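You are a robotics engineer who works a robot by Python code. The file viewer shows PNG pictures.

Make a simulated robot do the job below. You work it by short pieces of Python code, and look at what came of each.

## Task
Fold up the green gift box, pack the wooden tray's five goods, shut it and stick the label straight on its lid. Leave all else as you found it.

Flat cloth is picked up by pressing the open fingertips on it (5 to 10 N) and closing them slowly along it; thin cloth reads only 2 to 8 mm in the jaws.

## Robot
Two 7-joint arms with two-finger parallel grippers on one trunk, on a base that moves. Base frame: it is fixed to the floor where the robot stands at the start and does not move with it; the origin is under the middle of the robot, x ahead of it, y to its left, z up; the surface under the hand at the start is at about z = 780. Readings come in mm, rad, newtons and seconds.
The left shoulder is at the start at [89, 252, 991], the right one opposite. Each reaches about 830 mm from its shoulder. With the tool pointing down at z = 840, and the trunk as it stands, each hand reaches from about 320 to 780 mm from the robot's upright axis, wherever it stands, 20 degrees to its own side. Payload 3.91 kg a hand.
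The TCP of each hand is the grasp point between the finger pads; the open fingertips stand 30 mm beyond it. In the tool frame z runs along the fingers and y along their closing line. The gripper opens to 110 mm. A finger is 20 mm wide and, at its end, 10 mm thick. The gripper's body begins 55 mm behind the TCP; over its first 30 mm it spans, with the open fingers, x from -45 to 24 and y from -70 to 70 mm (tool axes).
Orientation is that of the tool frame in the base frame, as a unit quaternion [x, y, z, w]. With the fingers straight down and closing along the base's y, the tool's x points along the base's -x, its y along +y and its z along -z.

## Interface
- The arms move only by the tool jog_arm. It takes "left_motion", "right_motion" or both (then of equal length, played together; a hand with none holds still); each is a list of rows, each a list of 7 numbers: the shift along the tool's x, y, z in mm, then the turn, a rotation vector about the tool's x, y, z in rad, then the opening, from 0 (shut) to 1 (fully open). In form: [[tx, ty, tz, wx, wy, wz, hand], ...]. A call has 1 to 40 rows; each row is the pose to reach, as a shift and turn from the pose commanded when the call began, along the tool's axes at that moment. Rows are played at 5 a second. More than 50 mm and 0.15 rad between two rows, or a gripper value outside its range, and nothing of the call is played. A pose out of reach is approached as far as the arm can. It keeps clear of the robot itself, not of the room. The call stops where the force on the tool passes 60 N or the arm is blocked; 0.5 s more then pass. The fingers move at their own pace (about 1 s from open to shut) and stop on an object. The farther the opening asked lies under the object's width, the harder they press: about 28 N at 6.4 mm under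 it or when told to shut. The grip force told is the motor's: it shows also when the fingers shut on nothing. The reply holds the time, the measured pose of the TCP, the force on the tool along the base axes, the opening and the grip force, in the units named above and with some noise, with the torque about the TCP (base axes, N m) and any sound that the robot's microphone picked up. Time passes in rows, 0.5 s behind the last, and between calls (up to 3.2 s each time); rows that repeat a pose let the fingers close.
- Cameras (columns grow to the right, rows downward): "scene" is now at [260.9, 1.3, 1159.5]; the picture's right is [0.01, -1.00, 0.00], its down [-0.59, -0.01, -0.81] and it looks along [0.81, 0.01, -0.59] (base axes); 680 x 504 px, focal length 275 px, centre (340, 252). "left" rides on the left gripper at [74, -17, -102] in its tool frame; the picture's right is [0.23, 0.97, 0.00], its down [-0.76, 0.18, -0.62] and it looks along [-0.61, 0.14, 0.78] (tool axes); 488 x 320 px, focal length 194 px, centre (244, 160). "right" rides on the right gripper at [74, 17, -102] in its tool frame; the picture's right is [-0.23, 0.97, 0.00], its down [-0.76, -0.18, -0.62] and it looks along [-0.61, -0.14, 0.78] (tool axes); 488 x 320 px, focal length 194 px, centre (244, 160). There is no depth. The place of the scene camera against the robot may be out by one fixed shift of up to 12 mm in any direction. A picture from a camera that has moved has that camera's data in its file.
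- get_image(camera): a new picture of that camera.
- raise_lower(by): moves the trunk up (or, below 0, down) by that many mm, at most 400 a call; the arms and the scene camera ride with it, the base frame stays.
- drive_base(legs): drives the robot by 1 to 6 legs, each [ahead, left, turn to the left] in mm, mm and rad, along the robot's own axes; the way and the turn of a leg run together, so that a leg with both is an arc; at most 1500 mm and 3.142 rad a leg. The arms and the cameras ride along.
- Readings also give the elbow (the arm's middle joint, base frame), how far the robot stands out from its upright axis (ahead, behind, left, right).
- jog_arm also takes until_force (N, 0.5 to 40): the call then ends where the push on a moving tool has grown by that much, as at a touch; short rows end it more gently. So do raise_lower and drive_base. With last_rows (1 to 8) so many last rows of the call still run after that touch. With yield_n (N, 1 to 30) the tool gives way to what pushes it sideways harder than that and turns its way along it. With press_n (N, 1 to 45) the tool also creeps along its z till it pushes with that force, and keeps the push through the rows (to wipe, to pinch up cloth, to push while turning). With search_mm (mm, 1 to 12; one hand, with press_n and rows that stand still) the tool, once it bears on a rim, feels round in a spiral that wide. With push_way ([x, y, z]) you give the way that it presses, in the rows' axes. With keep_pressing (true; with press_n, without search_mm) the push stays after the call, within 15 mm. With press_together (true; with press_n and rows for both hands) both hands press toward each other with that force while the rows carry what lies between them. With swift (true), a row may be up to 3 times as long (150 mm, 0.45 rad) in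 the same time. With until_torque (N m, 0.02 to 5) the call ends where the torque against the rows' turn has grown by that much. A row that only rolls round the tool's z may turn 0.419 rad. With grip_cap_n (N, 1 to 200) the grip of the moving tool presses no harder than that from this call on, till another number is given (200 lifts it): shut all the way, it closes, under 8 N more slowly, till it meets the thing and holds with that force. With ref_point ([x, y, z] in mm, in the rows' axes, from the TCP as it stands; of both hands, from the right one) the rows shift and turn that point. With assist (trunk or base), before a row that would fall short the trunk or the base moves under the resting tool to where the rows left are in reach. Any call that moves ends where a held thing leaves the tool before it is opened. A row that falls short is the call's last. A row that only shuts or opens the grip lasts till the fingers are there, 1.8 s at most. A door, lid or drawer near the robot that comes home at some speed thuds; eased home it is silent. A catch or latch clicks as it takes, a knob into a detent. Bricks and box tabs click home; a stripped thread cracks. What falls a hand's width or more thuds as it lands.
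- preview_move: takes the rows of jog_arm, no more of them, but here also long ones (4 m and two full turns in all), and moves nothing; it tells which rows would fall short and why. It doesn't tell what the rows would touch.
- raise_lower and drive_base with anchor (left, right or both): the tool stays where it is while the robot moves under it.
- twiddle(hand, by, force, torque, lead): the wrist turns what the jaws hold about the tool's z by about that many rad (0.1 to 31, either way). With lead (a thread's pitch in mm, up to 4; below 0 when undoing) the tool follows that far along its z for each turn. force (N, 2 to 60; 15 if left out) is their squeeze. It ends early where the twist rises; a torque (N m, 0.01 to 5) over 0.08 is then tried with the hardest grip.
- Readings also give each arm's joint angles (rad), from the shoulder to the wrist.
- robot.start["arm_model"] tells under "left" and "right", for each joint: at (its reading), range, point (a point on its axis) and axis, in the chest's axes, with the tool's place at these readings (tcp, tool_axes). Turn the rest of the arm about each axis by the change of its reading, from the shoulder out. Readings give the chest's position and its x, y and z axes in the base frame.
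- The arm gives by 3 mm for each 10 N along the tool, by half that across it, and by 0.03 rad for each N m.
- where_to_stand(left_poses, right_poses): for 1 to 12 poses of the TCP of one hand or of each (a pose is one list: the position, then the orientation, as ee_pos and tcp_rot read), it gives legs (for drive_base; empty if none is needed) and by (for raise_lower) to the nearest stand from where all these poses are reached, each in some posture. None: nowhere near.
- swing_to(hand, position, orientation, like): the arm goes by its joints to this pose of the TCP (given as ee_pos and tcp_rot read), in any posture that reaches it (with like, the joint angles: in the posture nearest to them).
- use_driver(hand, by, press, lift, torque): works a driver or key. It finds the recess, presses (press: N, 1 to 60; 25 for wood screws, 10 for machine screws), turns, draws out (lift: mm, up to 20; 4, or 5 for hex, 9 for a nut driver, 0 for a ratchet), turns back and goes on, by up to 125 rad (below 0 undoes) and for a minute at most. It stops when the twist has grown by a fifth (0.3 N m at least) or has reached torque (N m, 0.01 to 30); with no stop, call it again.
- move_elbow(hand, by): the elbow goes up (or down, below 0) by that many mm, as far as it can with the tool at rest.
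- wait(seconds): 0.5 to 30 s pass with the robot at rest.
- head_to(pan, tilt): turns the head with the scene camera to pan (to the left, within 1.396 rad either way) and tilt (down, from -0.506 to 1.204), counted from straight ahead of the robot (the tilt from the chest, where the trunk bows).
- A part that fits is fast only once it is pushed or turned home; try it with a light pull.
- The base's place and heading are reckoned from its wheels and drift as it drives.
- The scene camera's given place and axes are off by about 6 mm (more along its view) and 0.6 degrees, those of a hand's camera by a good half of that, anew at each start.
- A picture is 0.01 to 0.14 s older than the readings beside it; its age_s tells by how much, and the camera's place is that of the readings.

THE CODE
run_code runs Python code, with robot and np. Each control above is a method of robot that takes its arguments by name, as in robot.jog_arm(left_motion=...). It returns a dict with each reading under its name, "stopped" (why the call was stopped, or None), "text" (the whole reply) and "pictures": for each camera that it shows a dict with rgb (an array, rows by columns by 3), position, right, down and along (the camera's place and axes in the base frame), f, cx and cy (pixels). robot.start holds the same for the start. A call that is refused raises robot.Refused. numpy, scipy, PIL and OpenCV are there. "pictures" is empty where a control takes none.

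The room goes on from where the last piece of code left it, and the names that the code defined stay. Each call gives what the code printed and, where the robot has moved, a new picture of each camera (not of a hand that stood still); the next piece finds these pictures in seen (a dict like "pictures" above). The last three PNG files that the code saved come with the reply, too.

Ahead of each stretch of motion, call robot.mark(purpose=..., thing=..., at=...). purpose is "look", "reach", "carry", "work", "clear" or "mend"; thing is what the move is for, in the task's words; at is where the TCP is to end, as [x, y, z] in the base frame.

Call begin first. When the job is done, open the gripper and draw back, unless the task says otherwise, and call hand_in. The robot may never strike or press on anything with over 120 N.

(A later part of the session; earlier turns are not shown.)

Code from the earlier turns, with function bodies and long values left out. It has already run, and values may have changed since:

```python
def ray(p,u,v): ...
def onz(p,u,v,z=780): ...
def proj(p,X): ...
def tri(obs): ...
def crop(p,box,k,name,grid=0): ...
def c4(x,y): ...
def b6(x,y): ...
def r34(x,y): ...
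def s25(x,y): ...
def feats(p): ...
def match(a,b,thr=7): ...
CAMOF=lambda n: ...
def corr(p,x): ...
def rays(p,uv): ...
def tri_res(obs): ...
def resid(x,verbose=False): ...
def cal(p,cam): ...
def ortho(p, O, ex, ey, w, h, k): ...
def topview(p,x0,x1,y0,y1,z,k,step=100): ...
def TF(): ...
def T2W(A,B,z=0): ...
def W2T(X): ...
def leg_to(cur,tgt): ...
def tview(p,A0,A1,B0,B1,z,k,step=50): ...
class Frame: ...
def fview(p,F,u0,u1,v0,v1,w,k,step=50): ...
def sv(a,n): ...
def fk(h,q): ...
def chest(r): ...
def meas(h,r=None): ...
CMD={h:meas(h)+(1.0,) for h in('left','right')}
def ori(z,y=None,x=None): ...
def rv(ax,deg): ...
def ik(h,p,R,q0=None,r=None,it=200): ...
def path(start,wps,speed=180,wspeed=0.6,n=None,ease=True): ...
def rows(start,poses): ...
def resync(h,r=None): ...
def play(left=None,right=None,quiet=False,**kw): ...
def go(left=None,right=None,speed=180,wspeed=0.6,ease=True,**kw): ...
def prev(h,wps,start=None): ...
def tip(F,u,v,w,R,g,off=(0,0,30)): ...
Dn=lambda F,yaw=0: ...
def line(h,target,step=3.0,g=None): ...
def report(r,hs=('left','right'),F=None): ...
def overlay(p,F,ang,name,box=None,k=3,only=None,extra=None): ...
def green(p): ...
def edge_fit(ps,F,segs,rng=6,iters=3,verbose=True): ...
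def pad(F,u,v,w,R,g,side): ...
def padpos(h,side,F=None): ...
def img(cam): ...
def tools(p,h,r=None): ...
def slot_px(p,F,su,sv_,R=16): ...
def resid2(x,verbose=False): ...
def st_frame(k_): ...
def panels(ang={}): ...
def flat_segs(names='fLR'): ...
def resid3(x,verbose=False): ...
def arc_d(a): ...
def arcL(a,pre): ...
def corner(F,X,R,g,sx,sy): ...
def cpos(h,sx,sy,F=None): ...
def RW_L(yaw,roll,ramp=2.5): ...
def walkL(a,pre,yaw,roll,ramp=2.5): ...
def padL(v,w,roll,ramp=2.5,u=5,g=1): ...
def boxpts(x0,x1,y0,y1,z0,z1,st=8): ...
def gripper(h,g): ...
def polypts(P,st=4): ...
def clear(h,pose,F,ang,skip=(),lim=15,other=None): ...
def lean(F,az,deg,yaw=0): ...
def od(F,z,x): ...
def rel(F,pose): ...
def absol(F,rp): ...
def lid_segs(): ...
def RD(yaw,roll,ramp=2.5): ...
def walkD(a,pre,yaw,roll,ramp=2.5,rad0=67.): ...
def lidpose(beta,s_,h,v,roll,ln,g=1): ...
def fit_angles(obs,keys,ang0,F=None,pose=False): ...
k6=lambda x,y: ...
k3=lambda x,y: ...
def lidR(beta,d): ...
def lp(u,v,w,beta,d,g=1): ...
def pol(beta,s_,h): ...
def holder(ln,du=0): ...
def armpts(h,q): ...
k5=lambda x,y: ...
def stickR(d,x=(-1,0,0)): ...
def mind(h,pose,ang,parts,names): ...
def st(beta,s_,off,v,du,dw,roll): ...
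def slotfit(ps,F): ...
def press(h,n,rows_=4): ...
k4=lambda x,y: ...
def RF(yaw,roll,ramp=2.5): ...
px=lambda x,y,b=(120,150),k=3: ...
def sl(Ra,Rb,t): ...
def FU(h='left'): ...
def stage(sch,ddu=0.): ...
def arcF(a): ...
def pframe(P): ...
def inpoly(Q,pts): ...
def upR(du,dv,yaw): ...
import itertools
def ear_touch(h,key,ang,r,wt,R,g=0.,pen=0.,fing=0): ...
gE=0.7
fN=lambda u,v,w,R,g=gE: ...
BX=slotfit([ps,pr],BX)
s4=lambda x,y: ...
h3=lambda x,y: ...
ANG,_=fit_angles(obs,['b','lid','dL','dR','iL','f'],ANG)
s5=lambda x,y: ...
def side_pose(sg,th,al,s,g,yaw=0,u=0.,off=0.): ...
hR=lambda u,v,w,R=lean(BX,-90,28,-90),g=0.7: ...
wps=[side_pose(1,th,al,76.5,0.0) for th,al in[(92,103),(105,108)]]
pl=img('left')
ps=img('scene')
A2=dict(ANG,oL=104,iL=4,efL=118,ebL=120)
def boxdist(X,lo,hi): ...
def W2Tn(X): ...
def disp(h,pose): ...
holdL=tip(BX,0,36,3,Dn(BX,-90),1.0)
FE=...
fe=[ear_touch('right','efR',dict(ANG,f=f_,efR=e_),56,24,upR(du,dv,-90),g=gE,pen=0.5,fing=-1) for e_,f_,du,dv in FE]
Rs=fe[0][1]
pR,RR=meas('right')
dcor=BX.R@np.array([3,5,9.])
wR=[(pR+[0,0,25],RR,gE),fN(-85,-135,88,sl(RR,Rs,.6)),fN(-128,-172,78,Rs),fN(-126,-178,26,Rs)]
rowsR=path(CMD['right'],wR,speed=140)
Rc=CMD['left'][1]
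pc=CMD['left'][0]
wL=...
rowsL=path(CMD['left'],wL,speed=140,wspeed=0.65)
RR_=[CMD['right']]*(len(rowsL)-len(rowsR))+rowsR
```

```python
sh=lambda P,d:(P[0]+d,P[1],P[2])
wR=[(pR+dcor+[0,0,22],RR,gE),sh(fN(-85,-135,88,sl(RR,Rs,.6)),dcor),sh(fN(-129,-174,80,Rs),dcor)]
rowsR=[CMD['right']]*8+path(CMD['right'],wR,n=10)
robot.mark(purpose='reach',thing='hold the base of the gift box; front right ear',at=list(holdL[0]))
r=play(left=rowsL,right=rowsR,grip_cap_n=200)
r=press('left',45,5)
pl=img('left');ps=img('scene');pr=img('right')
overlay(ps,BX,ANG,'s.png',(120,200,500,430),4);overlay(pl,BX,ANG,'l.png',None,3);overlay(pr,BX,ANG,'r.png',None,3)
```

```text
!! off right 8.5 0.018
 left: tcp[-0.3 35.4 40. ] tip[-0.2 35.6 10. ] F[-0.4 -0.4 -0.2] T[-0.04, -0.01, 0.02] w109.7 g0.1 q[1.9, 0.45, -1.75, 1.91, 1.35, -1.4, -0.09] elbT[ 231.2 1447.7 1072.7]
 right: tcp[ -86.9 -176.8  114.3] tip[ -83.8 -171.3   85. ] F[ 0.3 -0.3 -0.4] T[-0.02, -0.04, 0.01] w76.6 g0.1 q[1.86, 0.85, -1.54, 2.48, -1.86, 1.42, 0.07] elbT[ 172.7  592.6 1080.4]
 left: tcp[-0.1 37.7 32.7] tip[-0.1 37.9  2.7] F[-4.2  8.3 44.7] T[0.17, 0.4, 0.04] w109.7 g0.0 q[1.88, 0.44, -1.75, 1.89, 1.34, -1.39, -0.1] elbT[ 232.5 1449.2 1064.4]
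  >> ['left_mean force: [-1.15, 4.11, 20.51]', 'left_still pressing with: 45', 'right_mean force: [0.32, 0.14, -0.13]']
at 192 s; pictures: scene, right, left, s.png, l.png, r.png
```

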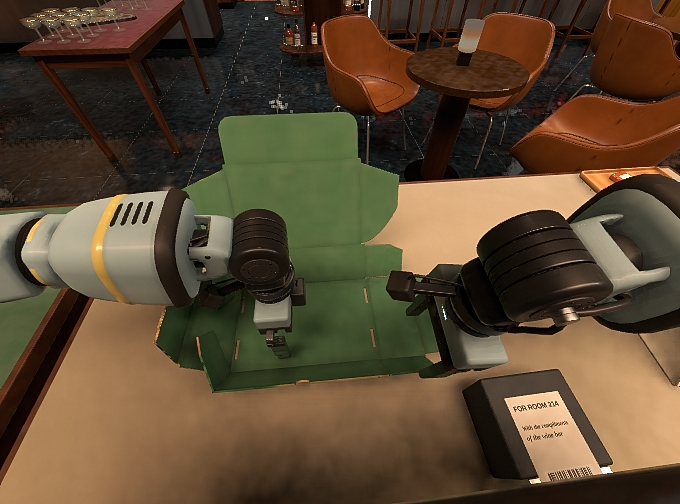

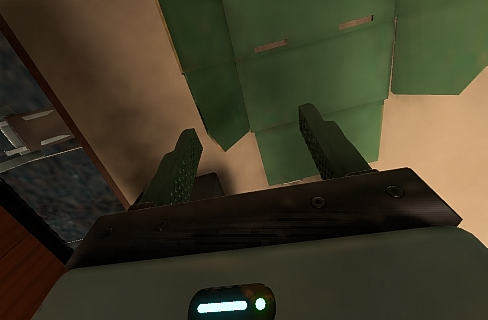

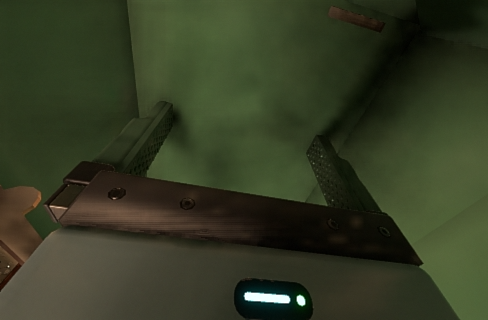

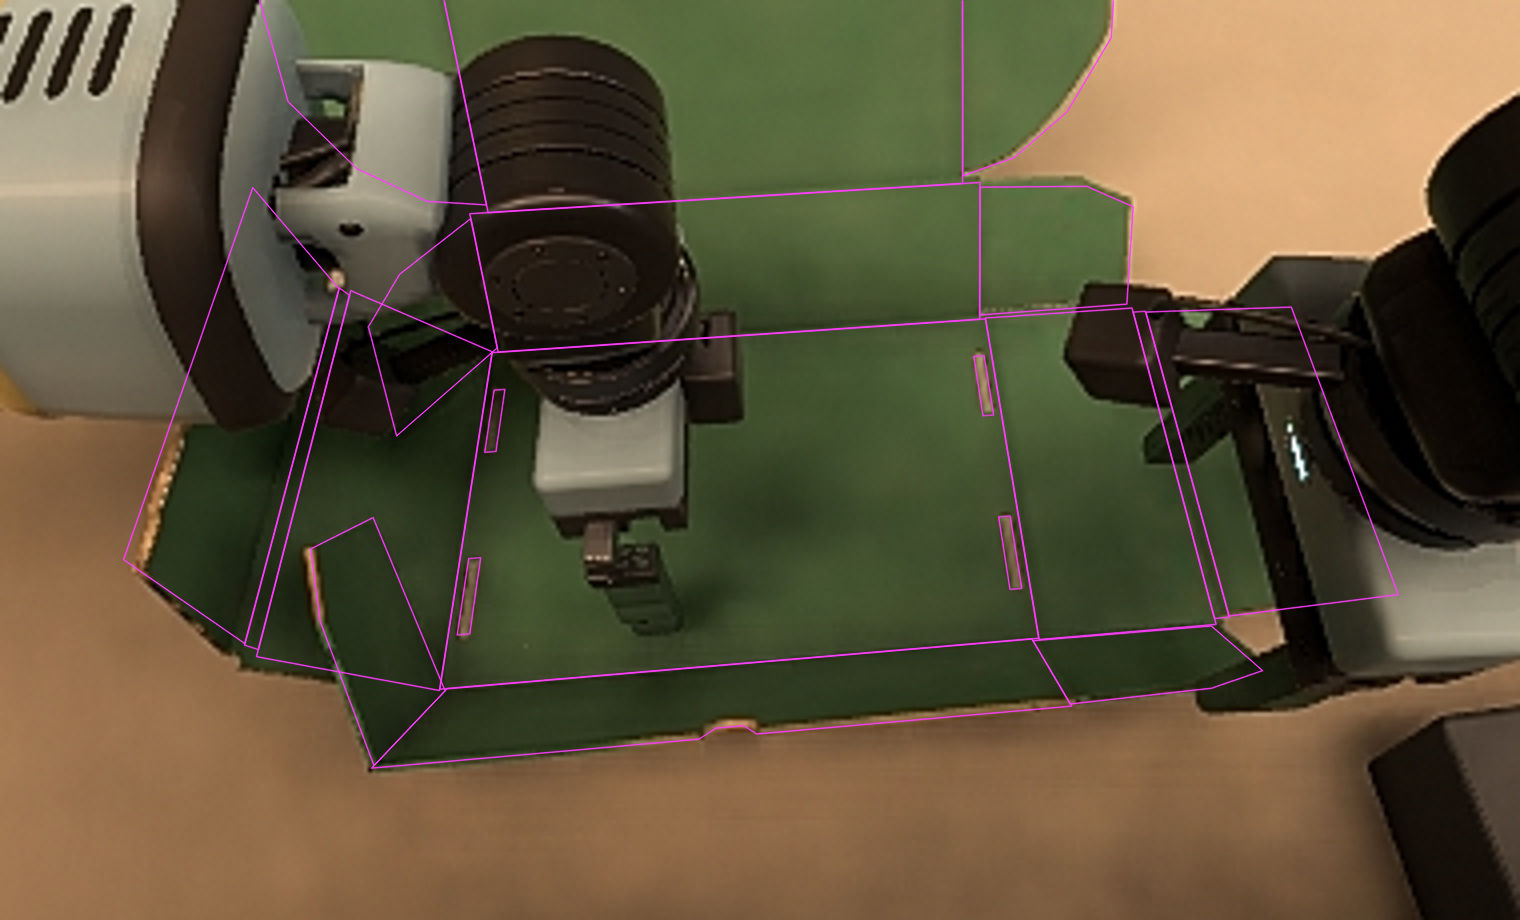

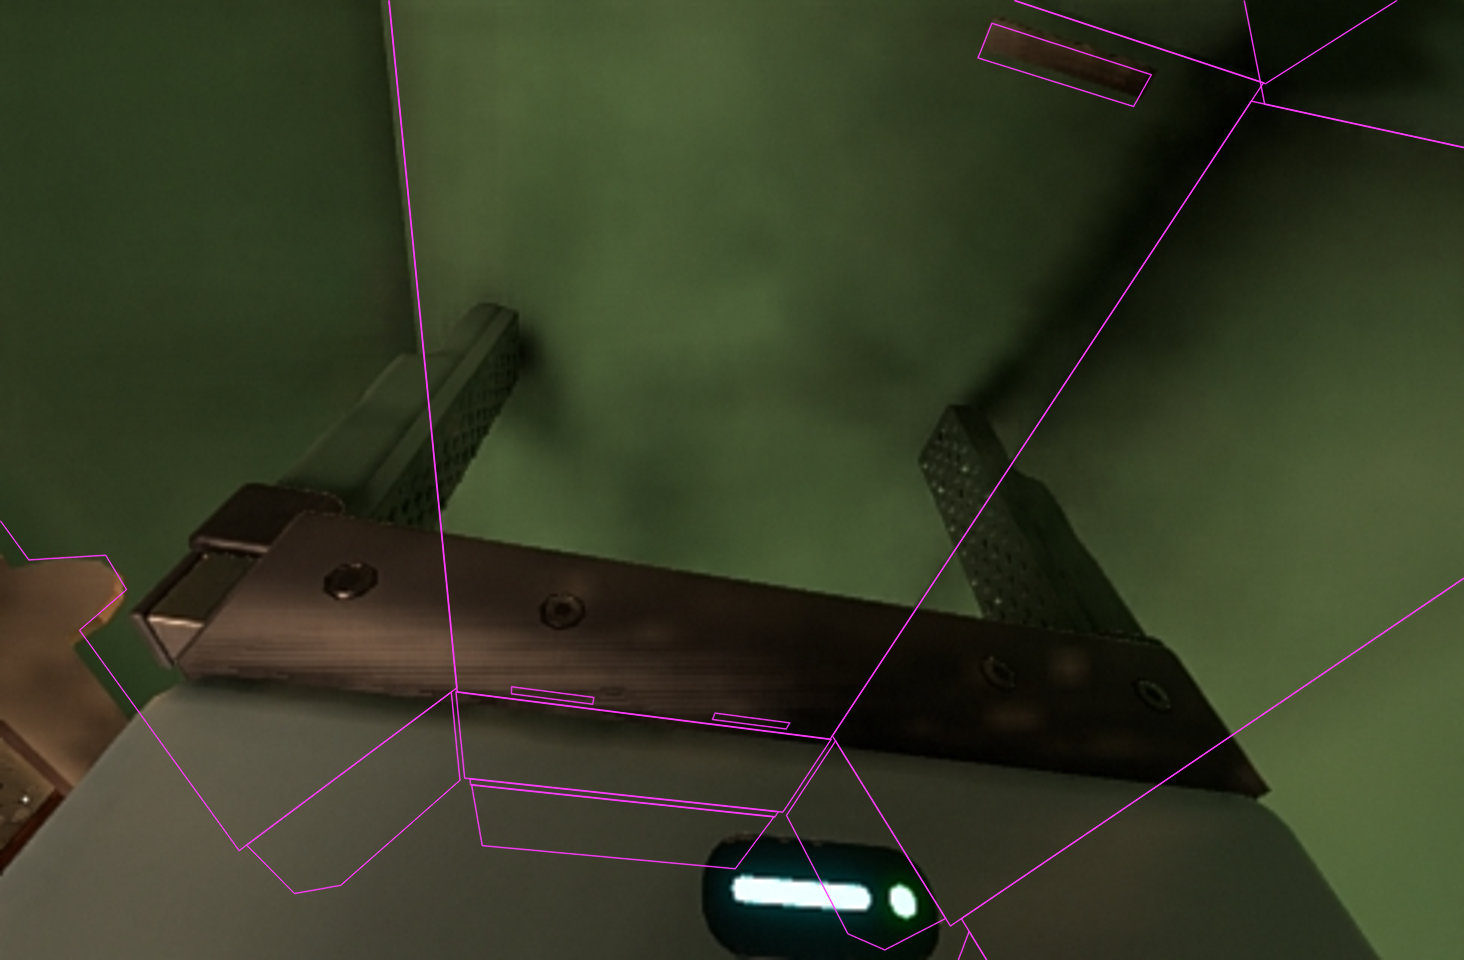

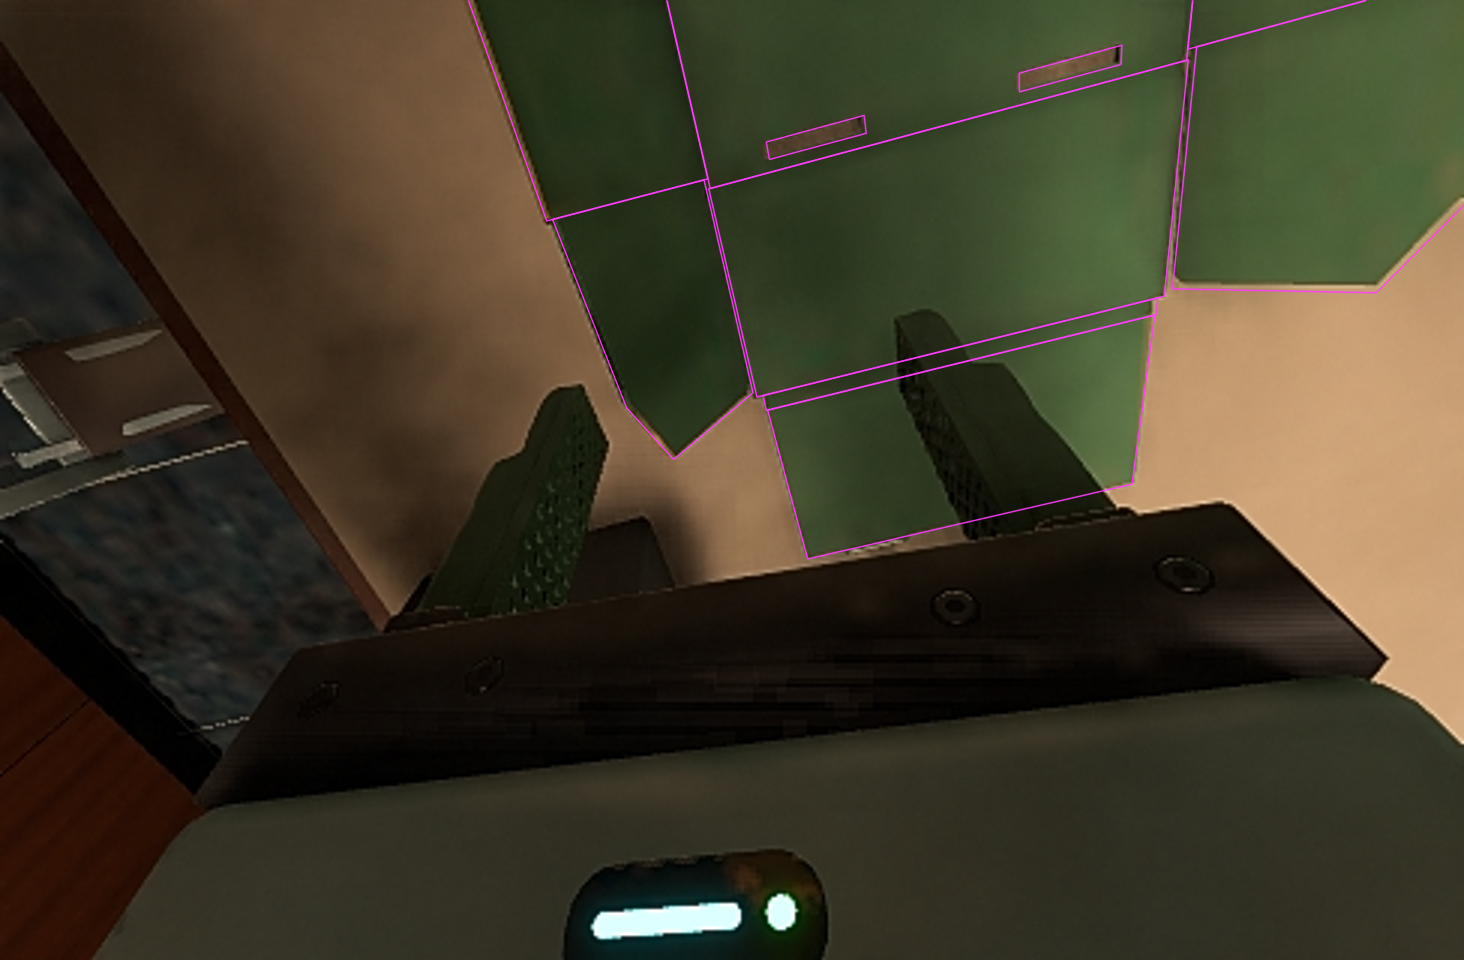

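```python
s4=lambda x,y:(120+x/4-.5,200+y/4-.5)
ANG,_=fit_angles([(ps,'oL',1,s4(240,667)),(ps,'iL',1,s4(138,568)),(ps,'ebR',2,s4(1132,200))],['oL','iL','b'],ANG)
robot.mark(purpose='work',thing='fold in the front right ear',at=list(fe[-1][0]))
rowsR=path(CMD['right'],[fN(-128,-177,50,Rs),fN(-123,-178,27,Rs)],speed=110)
rowsR+=path(rowsR[-1],fe[1:],speed=80)
r=play(right=rowsR)
pr=img('right');ps=img('scene')
overlay(ps,BX,dict(ANG,f=58,efR=138),'s.png',(220,230,500,430),5);overlay(pr,BX,dict(ANG,f=58,efR=138),'r.png',None,3)
ANG.update(efR=70)
hL=meas('left')+(1.0,)
for e_,b_ in [(0,60),(10,72),(30,76),(55,74),(80,68),(105,64),(125,62),(140,61)]:
    a=dict(ANG,b=b_,ebR=e_);res=[]
    for du,dv,yw in itertools.product((-.25,-.1,0.05,.2),(-.15,-.3,-.45,-.6),(-40,0,30)):
        P=ear_touch('right','ebR',a,57,25,upR(du,dv,yw))
        d1,_=mind('right',P,a,['body','cam','wrist'],['b','lid','tuck','dR','efR','ebR','f'])
        d2,_=mind('right',P,a,['f+','f-'],['b','lid','dR','efR','oR'])
        res.append((round(min(d1,d2+8),0),du,dv,yw))
    res.sort(reverse=True);print(e_,[tuple(map(float,x)) for x in res[:10]])
```

```text
{'oL': 42.3, 'iL': 51.8, 'b': 56.7} res [ 0.1 -0.4  0.   0.4 -0.6  0.6] 
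 right: tcp[ -1.9 -97.4  48. ] tip[ -2.  -82.3  22.1] F[-0.5  0.3  0.9] T[0.03, 0.03, -0.01] w76.6 g0.1 q[1.66, 0.71, -1.53, 2.01, -1.78, 1.0, -0.31] elbT[ 184.1  630.9 1024.5]
  >> ['left_still pressing with: 45']
0 [(25.0, -0.25, -0.6, 30.0), (20.0, 0.05, -0.6, 30.0), (19.0, -0.1, -0.6, 30.0), (19.0, -0.25, -0.6, 0.0), (15.0, -0.25, -0.6, -40.0), (13.0, -0.25, -0.45, 0.0), (12.0, -0.1, -0.6, 0.0), (12.0, -0.25, -0.45, 30.0), (11.0, 0.2, -0.6, 30.0), (8.0, -0.1, -0.45, 0.0)]
10 [(31.0, -0.25, -0.6, 30.0), (27.0, -0.1, -0.6, 30.0), (21.0, 0.05, -0.6, 30.0), (20.0, -0.25, -0.6, -40.0), (18.0, -0.25, -0.6, 0.0), (14.0, 0.2, -0.6, -40.0), (13.0, -0.25, -0.45, 30.0), (12.0, 0.2, -0.6, 30.0), (11.0, 0.05, -0.45, 30.0), (11.0, -0.1, -0.45, 30.0)]
30 [(24.0, 0.2, -0.6, 30.0), (24.0, -0.1, -0.6, 0.0), (24.0, -0.25, -0.45, 30.0), (24.0, -0.25, -0.45, 0.0), (23.0, 0.05, -0.6, 30.0), (23.0, -0.1, -0.6, 30.0), (23.0, -0.25, -0.6, 0.0), (23.0, -0.25, -0.6, -40.0), (22.0, -0.25, -0.3, 30.0), (22.0, -0.25, -0.6, 30.0)]
55 [(28.0, -0.25, -0.15, 30.0), (27.0, -0.1, -0.3, 30.0), (27.0, -0.1, -0.3, 0.0), (27.0, -0.25, -0.15, 0.0), (27.0, -0.25, -0.3, -40.0), (26.0, -0.1, -0.45, 0.0), (26.0, -0.25, -0.3, 30.0), (26.0, -0.25, -0.3, 0.0), (25.0, 0.05, -0.45, 30.0), (25.0, 0.05, -0.6, 0.0)]
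80 [(28.0, 0.05, -0.3, 0.0), (27.0, 0.05, -0.3, 30.0), (27.0, -0.1, -0.3, 30.0), (27.0, -0.1, -0.3, 0.0), (27.0, -0.1, -0.3, -40.0), (27.0, -0.25, -0.15, -40.0), (27.0, -0.25, -0.3, -40.0), (26.0, 0.2, -0.45, 30.0), (26.0, 0.05, -0.3, -40.0), (26.0, 0.05, -0.45, 0.0)]
105 [(29.0, -0.1, -0.15, 30.0), (28.0, 0.05, -0.3, 0.0), (28.0, -0.25, -0.15, 30.0), (27.0, 0.05, -0.3, 30.0), (27.0, 0.05, -0.3, -40.0), (27.0, -0.1, -0.15, 0.0), (27.0, -0.1, -0.3, 30.0), (27.0, -0.1, -0.3, 0.0), (27.0, -0.25, -0.15, 0.0), (26.0, 0.2, -0.3, 30.0)]
125 [(33.0, 0.05, -0.6, 0.0), (33.0, -0.1, -0.15, 0.0), (33.0, -0.1, -0.3, 0.0), (33.0, -0.1, -0.45, 0.0), (32.0, 0.05, -0.3, 0.0), (32.0, 0.05, -0.45, 0.0), (32.0, -0.1, -0.15, 30.0), (32.0, -0.1, -0.6, 0.0), (32.0, -0.25, -0.15, 0.0), (31.0, 0.05, -0.3, 30.0)]
140 [(43.0, -0.1, -0.3, 0.0), (41.0, -0.1, -0.15, 0.0), (41.0, -0.25, -0.15, 0.0), (39.0, -0.1, -0.15, 30.0), (37.0, 0.05, -0.3, 0.0), (37.0, 0.05, -0.45, 0.0), (35.0, 0.05, -0.6, 0.0), (34.0, 0.05, -0.15, 0.0), (33.0, -0.1, -0.45, 0.0), (32.0, 0.05, -0.15, 30.0)]
at 196 s; pictures: scene, right, s.png, r.png
```

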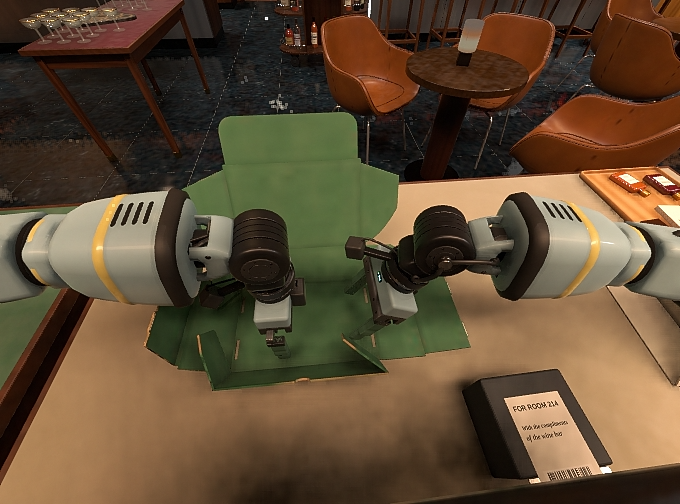

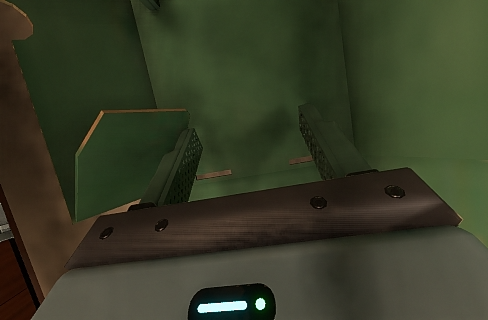

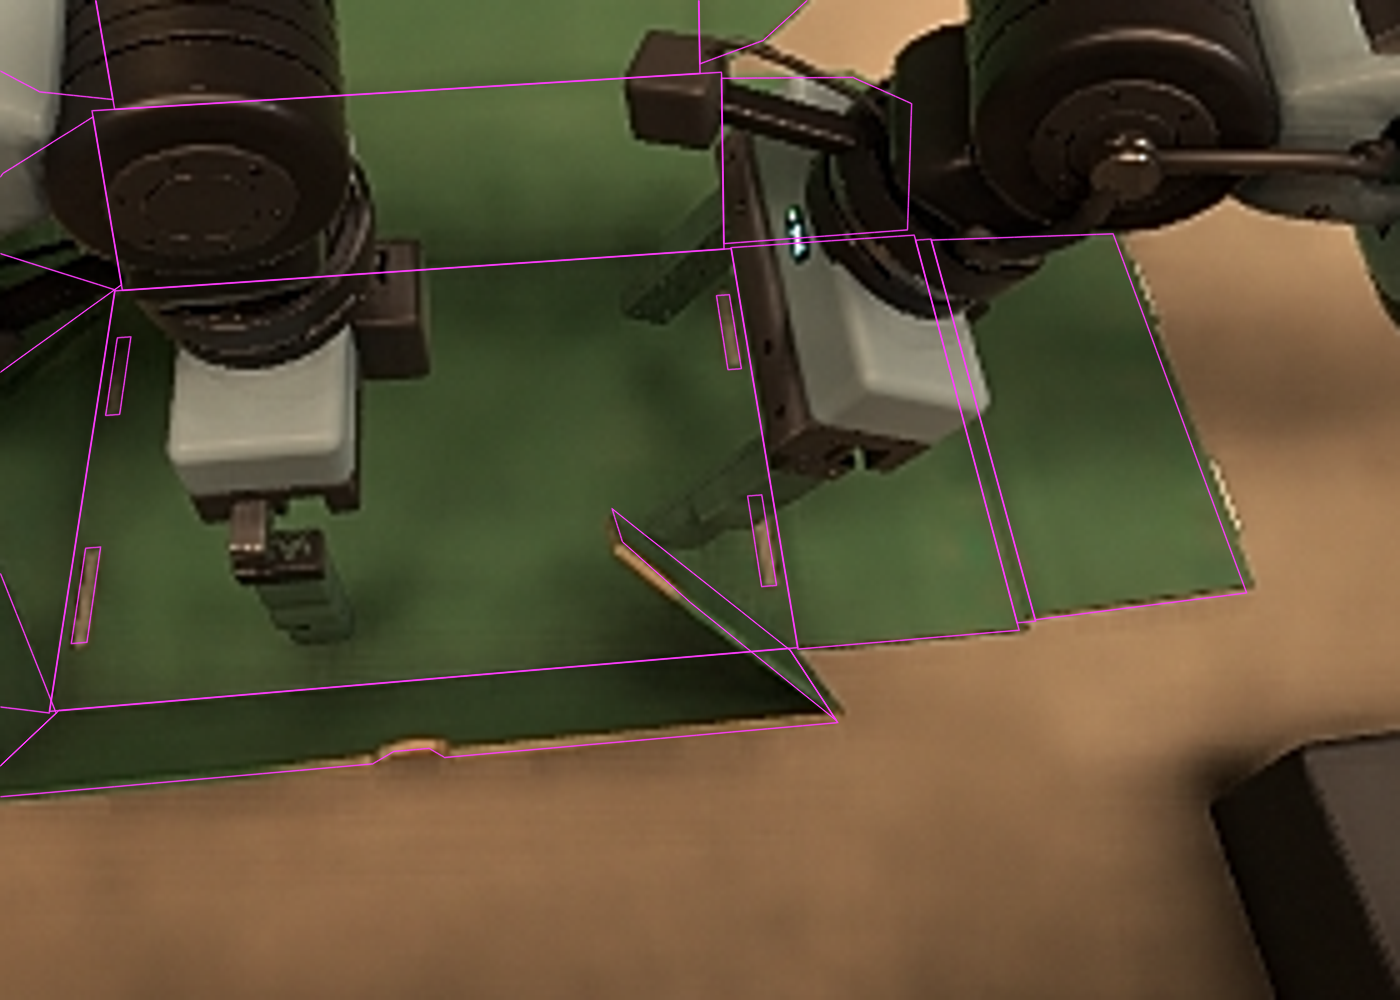

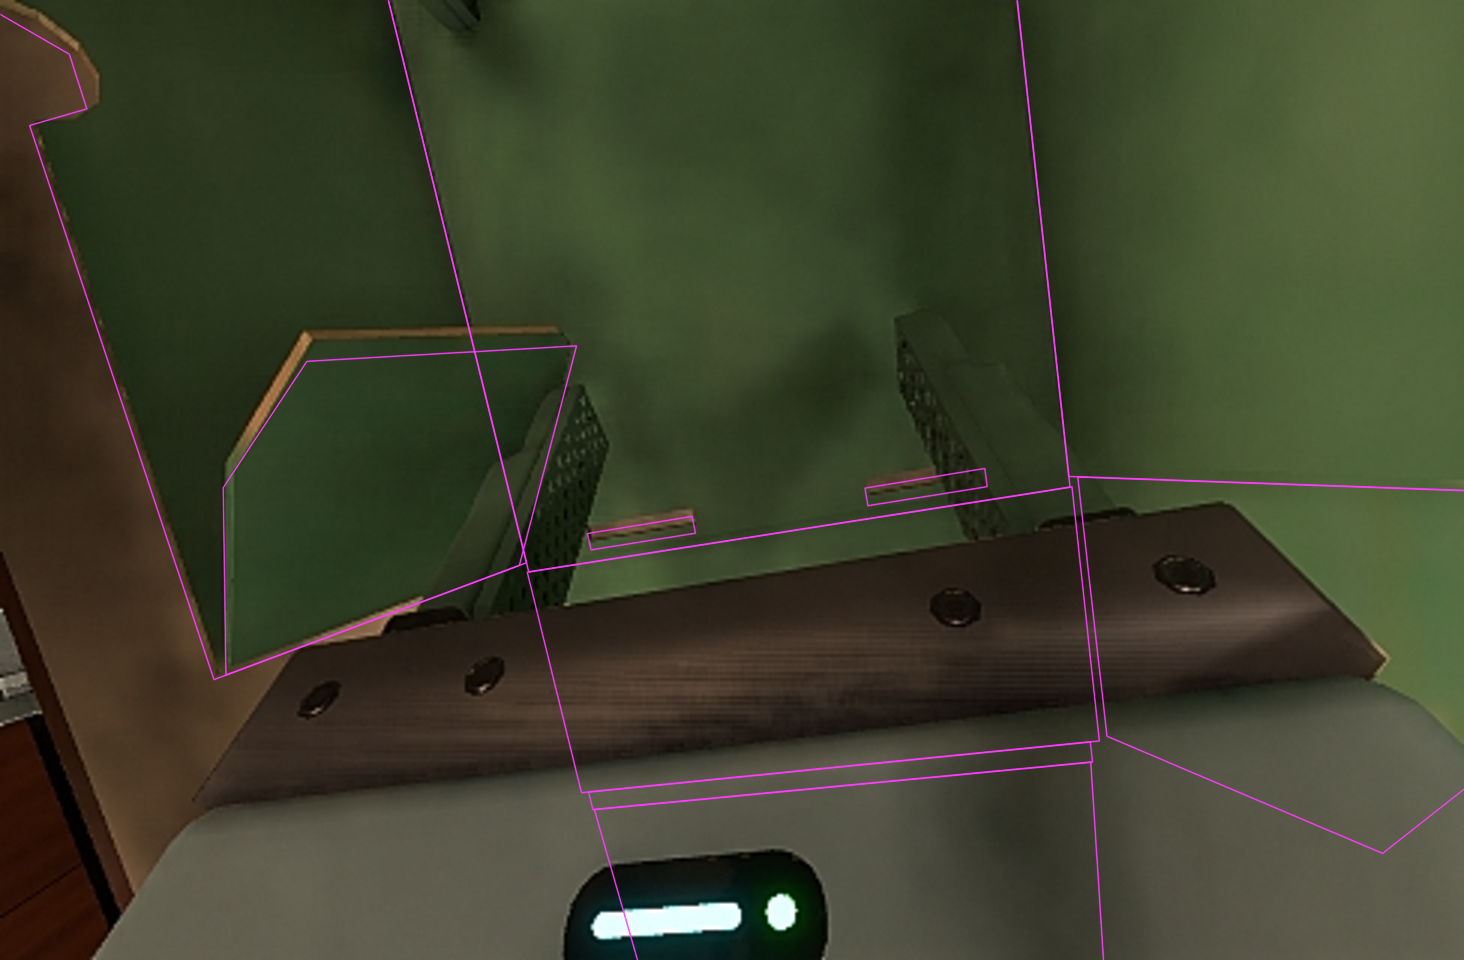

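```python
ps=img('scene')
overlay(ps,BX,dict(ANG,f=58,efR=140),'s.png',(120,90,420,410),4.5)
```

```text
at 196 s; pictures: s.png
```

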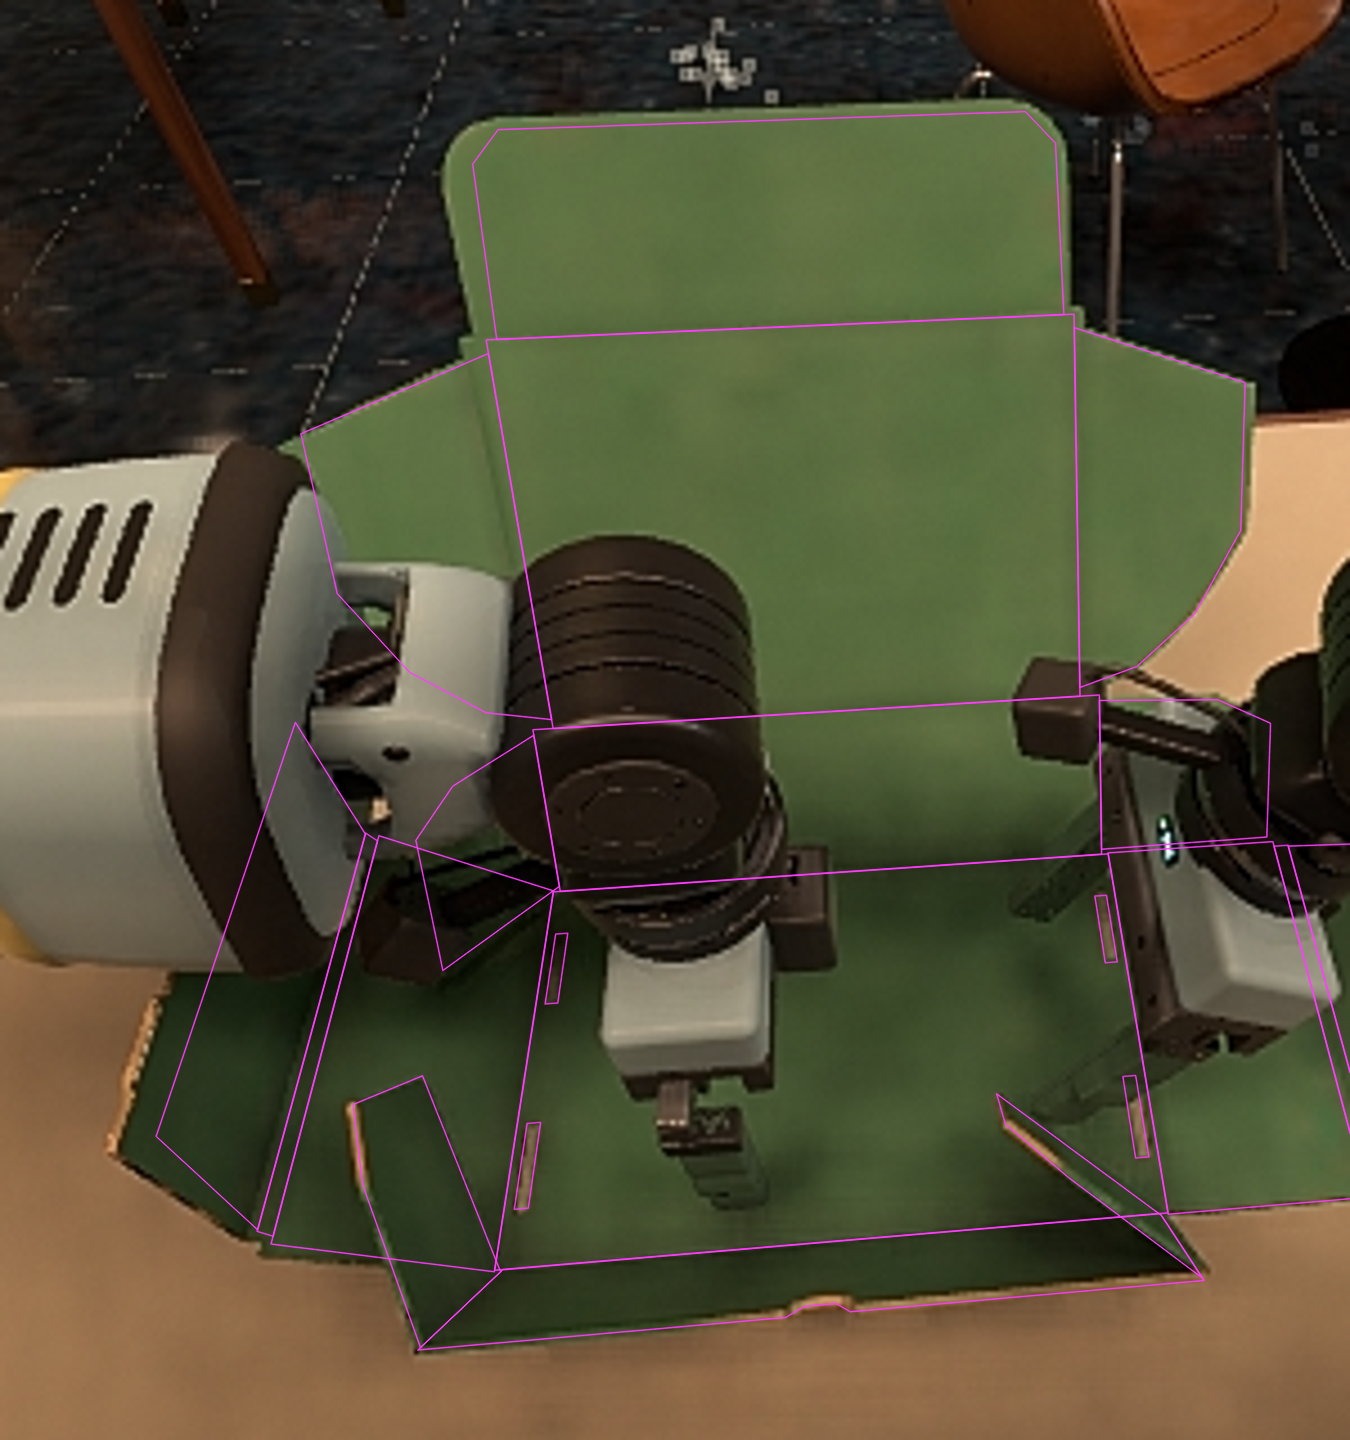

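```python
ANG.update(b=62,oL=36,iL=48,lid=2)
BE=[(0,62,.0,-.62,18),(10,76,.0,-.6,18),(30,79,-.05,-.55,15),(55,76,-.1,-.42,10),(80,70,-.1,-.34,5),(105,65,-.1,-.32,0),(125,63,-.1,-.32,0),(140,62,-.1,-.32,0)]
be=[ear_touch('right','ebR',dict(ANG,b=b_,ebR=e_),55,25,upR(du,dv,yw),pen=0.5) for e_,b_,du,dv,yw in BE]
for (e_,b_,*_),P in zip(BE,be): print(e_,BX.inv(P[0]+30*P[1][:,2]),clear('right',P,BX,dict(ANG,b=b_,ebR=e_),lim=18,other=hL))
Rb=be[0][1];Rc=CMD['right'][1];t0=BX.inv(be[0][0]+30*Rb[:,2]);up=-BX.R.T@Rb[:,2]
w2=[fN(-33,-112,50,Rc),fN(-30,-160,98,sl(Rc,Rb,.15),0.6),tip(BX,55,-212,100,sl(Rc,Rb,.6),0.1),tip(BX,*(t0+[2,-3,0]+up*68),sl(Rc,Rb,.95),0),tip(BX,*(t0+[6,0,0]+up*30),Rb,0),tip(BX,*(t0+[4,0,0]),Rb,0)]
rowsR=path(CMD['right'],w2,speed=150,wspeed=0.68)
for i,r_ in enumerate(rowsR): print(i,BX.inv(r_[0]+30*r_[1][:,2]),round(r_[2],2),clear('right',r_,BX,ANG,lim=16,other=hL))
prev('right',rowsR+be[1:])
q=None
for P in be: q,e,pts=ik('right',P[0],P[1],q0=q);print(np.round(q,2).tolist(),round(e,1),W2T(pts[3]))
```

```text
0 [ 122.5 -176.3   25. ] ['f+/ebR:3', 'f-/ebR:6', 'body/dR:15', 'f-/table:17', 'hand:189']
10 [  97.6 -179.2   25. ] ['f+/ebR:2', 'f-/ebR:10', 'body/dR:9', 'f-/table:17', 'hand:183']
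30 [  71.5 -177.5   25. ] ['f+/ebR:2', 'f-/ebR:10', 'f-/oR:16', 'f-/table:18', 'hand:167']
55 [  48.2 -165.2   25. ] ['f+/ebR:2', 'f-/ebR:11', 'f-/oR:17', 'hand:136']
80 [  32.9 -142.4   25. ] ['f+/ebR:1', 'f-/ebR:11', 'hand:104']
105 [  28.7 -118.7   25. ] ['f+/ebR:2', 'f-/ebR:10', 'hand:78']
125 [  33.1 -100.2   25. ] ['f+/ebR:2', 'f-/ebR:8', 'hand:60']
140 [ 41.7 -87.1  25. ] ['f+/ebR:2', 'f-/ebR:6', 'hand:47']
0 [  4.8 -95.2  33.9] 0.7 ['f-/efR:8', 'body/efR:8', 'hand:51']
1 [   9.7 -108.6   46.4] 0.7 ['f-/efR:6', 'hand:61']
2 [  10.9 -122.5   64.6] 0.68 ['f-/efR:4', 'hand:72']
3 [   7.9 -137.1   89.4] 0.64 ['f-/efR:10', 'hand:90']
4 [   6.4 -150.7  104. ] 0.6 ['hand:104']
5 [  10.  -162.8  104. ] 0.53 ['hand:117']
6 [  15.9 -174.6  103.8] 0.45 ['hand:131']
7 [  23.6 -185.7  103.3] 0.37 ['hand:146']
8 [  32.6 -195.6  102.5] 0.29 ['hand:161']
9 [  42.5 -204.1  101.5] 0.21 ['hand:177']
10 [  52.4 -210.6  100.3] 0.12 ['hand:186']
11 [  63.6 -215.4   98.8] 0.08 ['hand:192']
12 [  79.  -219.    96.2] 0.06 ['hand:199']
13 [  95.4 -221.3   92.3] 0.04 ['hand:206']
14 [ 110.1 -222.3   87.3] 0.02 ['hand:213']
15 [ 121.1 -222.    81.3] 0.01 ['hand:219']
16 [ 127.2 -216.3   71.4] 0.0 ['hand:220']
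17 [ 128.6 -198.9   53.1] 0.0 ['f+/ebR:8', 'f-/ebR:12', 'hand:210']
18 [ 127.9 -186.4   38.1] 0.0 ['f+/ebR:7', 'f-/ebR:12', 'hand:200']
19 [ 126.5 -176.3   25. ] 0.0 ['f+/ebR:3', 'f-/ebR:10', 'body/dR:11', 'hand:190']
right every row is in reach
[1.69, 0.78, -1.48, 1.53, -1.26, 0.97, -2.91] 0.0 [ 172.9  612.4 1038.1]
[1.68, 0.83, -1.48, 1.65, -1.32, 0.96, -2.82] 0.0 [ 161.   598.3 1040.3]
[1.67, 0.89, -1.49, 1.81, -1.5, 0.93, -2.59] 0.0 [ 148.9  585.5 1042.7]
[1.68, 0.85, -1.49, 1.96, -1.77, 1.04, -2.22] 0.0 [ 156.6  593.3 1041.6]
[1.69, 0.77, -1.5, 2.01, -1.87, 1.16, -1.98] 0.0 [ 174.6  615.1 1036.3]
[1.69, 0.69, -1.5, 2.0, -1.91, 1.2, -1.82] 0.0 [ 188.6  635.5 1031.5]
[1.69, 0.63, -1.5, 1.96, -1.92, 1.21, -1.8] 0.0 [ 198.6  651.8 1028.8]
[1.7, 0.59, -1.5, 1.91, -1.91, 1.21, -1.81] 0.0 [ 206.2  665.2 1027.6]
at 196 s; pictures: scene
```

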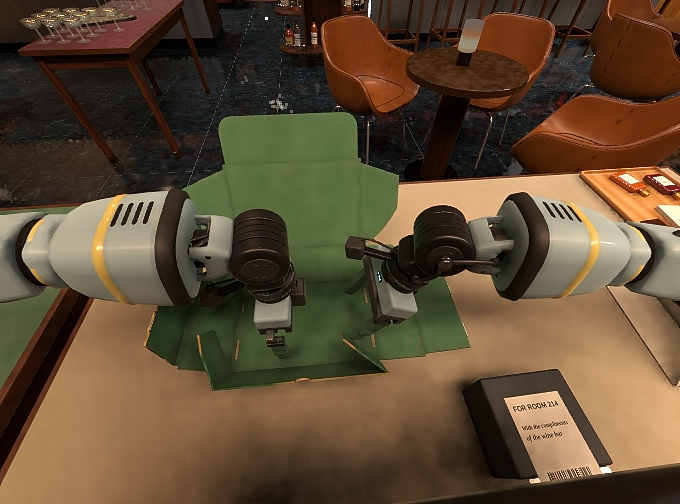

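```python
BE=[(0,62,.0,-.66,10),(10,76,-.02,-.65,10),(30,79,-.07,-.58,10),(55,76,-.1,-.44,7),(80,70,-.1,-.35,4),(105,65,-.1,-.33,0),(125,63,-.1,-.33,0),(140,62,-.1,-.33,0)]
be=[ear_touch('right','ebR',dict(ANG,b=b_,ebR=e_),55,25,upR(du,dv,yw),pen=0.5) for e_,b_,du,dv,yw in BE]
for (e_,b_,*_),P in list(zip(BE,be))[:3]: print(e_,clear('right',P,BX,dict(ANG,b=b_,ebR=e_),lim=18))
Rb=be[0][1];t0=BX.inv(be[0][0]+30*Rb[:,2]);up=-BX.R.T@Rb[:,2]
w2=[fN(-31,-115,48,Rc),fN(-30,-165,96,sl(Rc,Rb,.15),0.6),tip(BX,55,-215,95,sl(Rc,Rb,.6),0.1),tip(BX,*(t0+[3,-3,0]+up*66),sl(Rc,Rb,.95),0),tip(BX,*(t0+[8,0,0]+up*30),Rb,0),tip(BX,*(t0+[5,0,0]),Rb,0)]
robot.mark(purpose='reach',thing='back right ear of the gift box',at=list(w2[-1][0]))
r=go(right=w2,speed=150,wspeed=0.68)
robot.mark(purpose='work',thing='fold in the back right ear',at=list(be[-1][0]))
r=go(right=be,speed=75,wspeed=0.5)
ps=img('scene');pr=img('right')
overlay(ps,BX,dict(ANG,ebR=138),'s.png',(120,200,500,430),4);overlay(pr,BX,dict(ANG,ebR=138),'r.png',None,3)
```

```text
0 ['f+/ebR:3', 'f-/ebR:6', 'body/dR:11', 'f-/table:17']
10 ['f+/ebR:2', 'f-/ebR:9', 'f-/oR:17', 'body/dR:7', 'f-/table:17']
30 ['f+/ebR:2', 'f-/ebR:9', 'f-/oR:16', 'f-/table:18']
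 right: tcp[ 129.4 -197.8   49.8] tip[ 129.4 -178.1   27.2] F[ 4.1 -3.5  5.8] T[0.02, 0.06, 0.0] w0.0 g21.8 q[1.56, 0.76, -1.29, 1.49, -1.3, 1.05, -2.81] elbT[ 166.   613.4 1011.9]
  >> ['left_still pressing with: 45']
 right: tcp[ 38.4 -97.2  51.9] tip[ 41.3 -87.3  23.7] F[-0.3 -1.2  0.4] T[0.01, 0.01, 0.01] w0.0 g22.2 q[1.68, 0.59, -1.48, 1.91, -1.91, 1.21, -1.83] elbT[ 206.2  664.9 1024.1]
  >> ['left_still pressing with: 45']
at 204 s; pictures: scene, right, s.png, r.png
```

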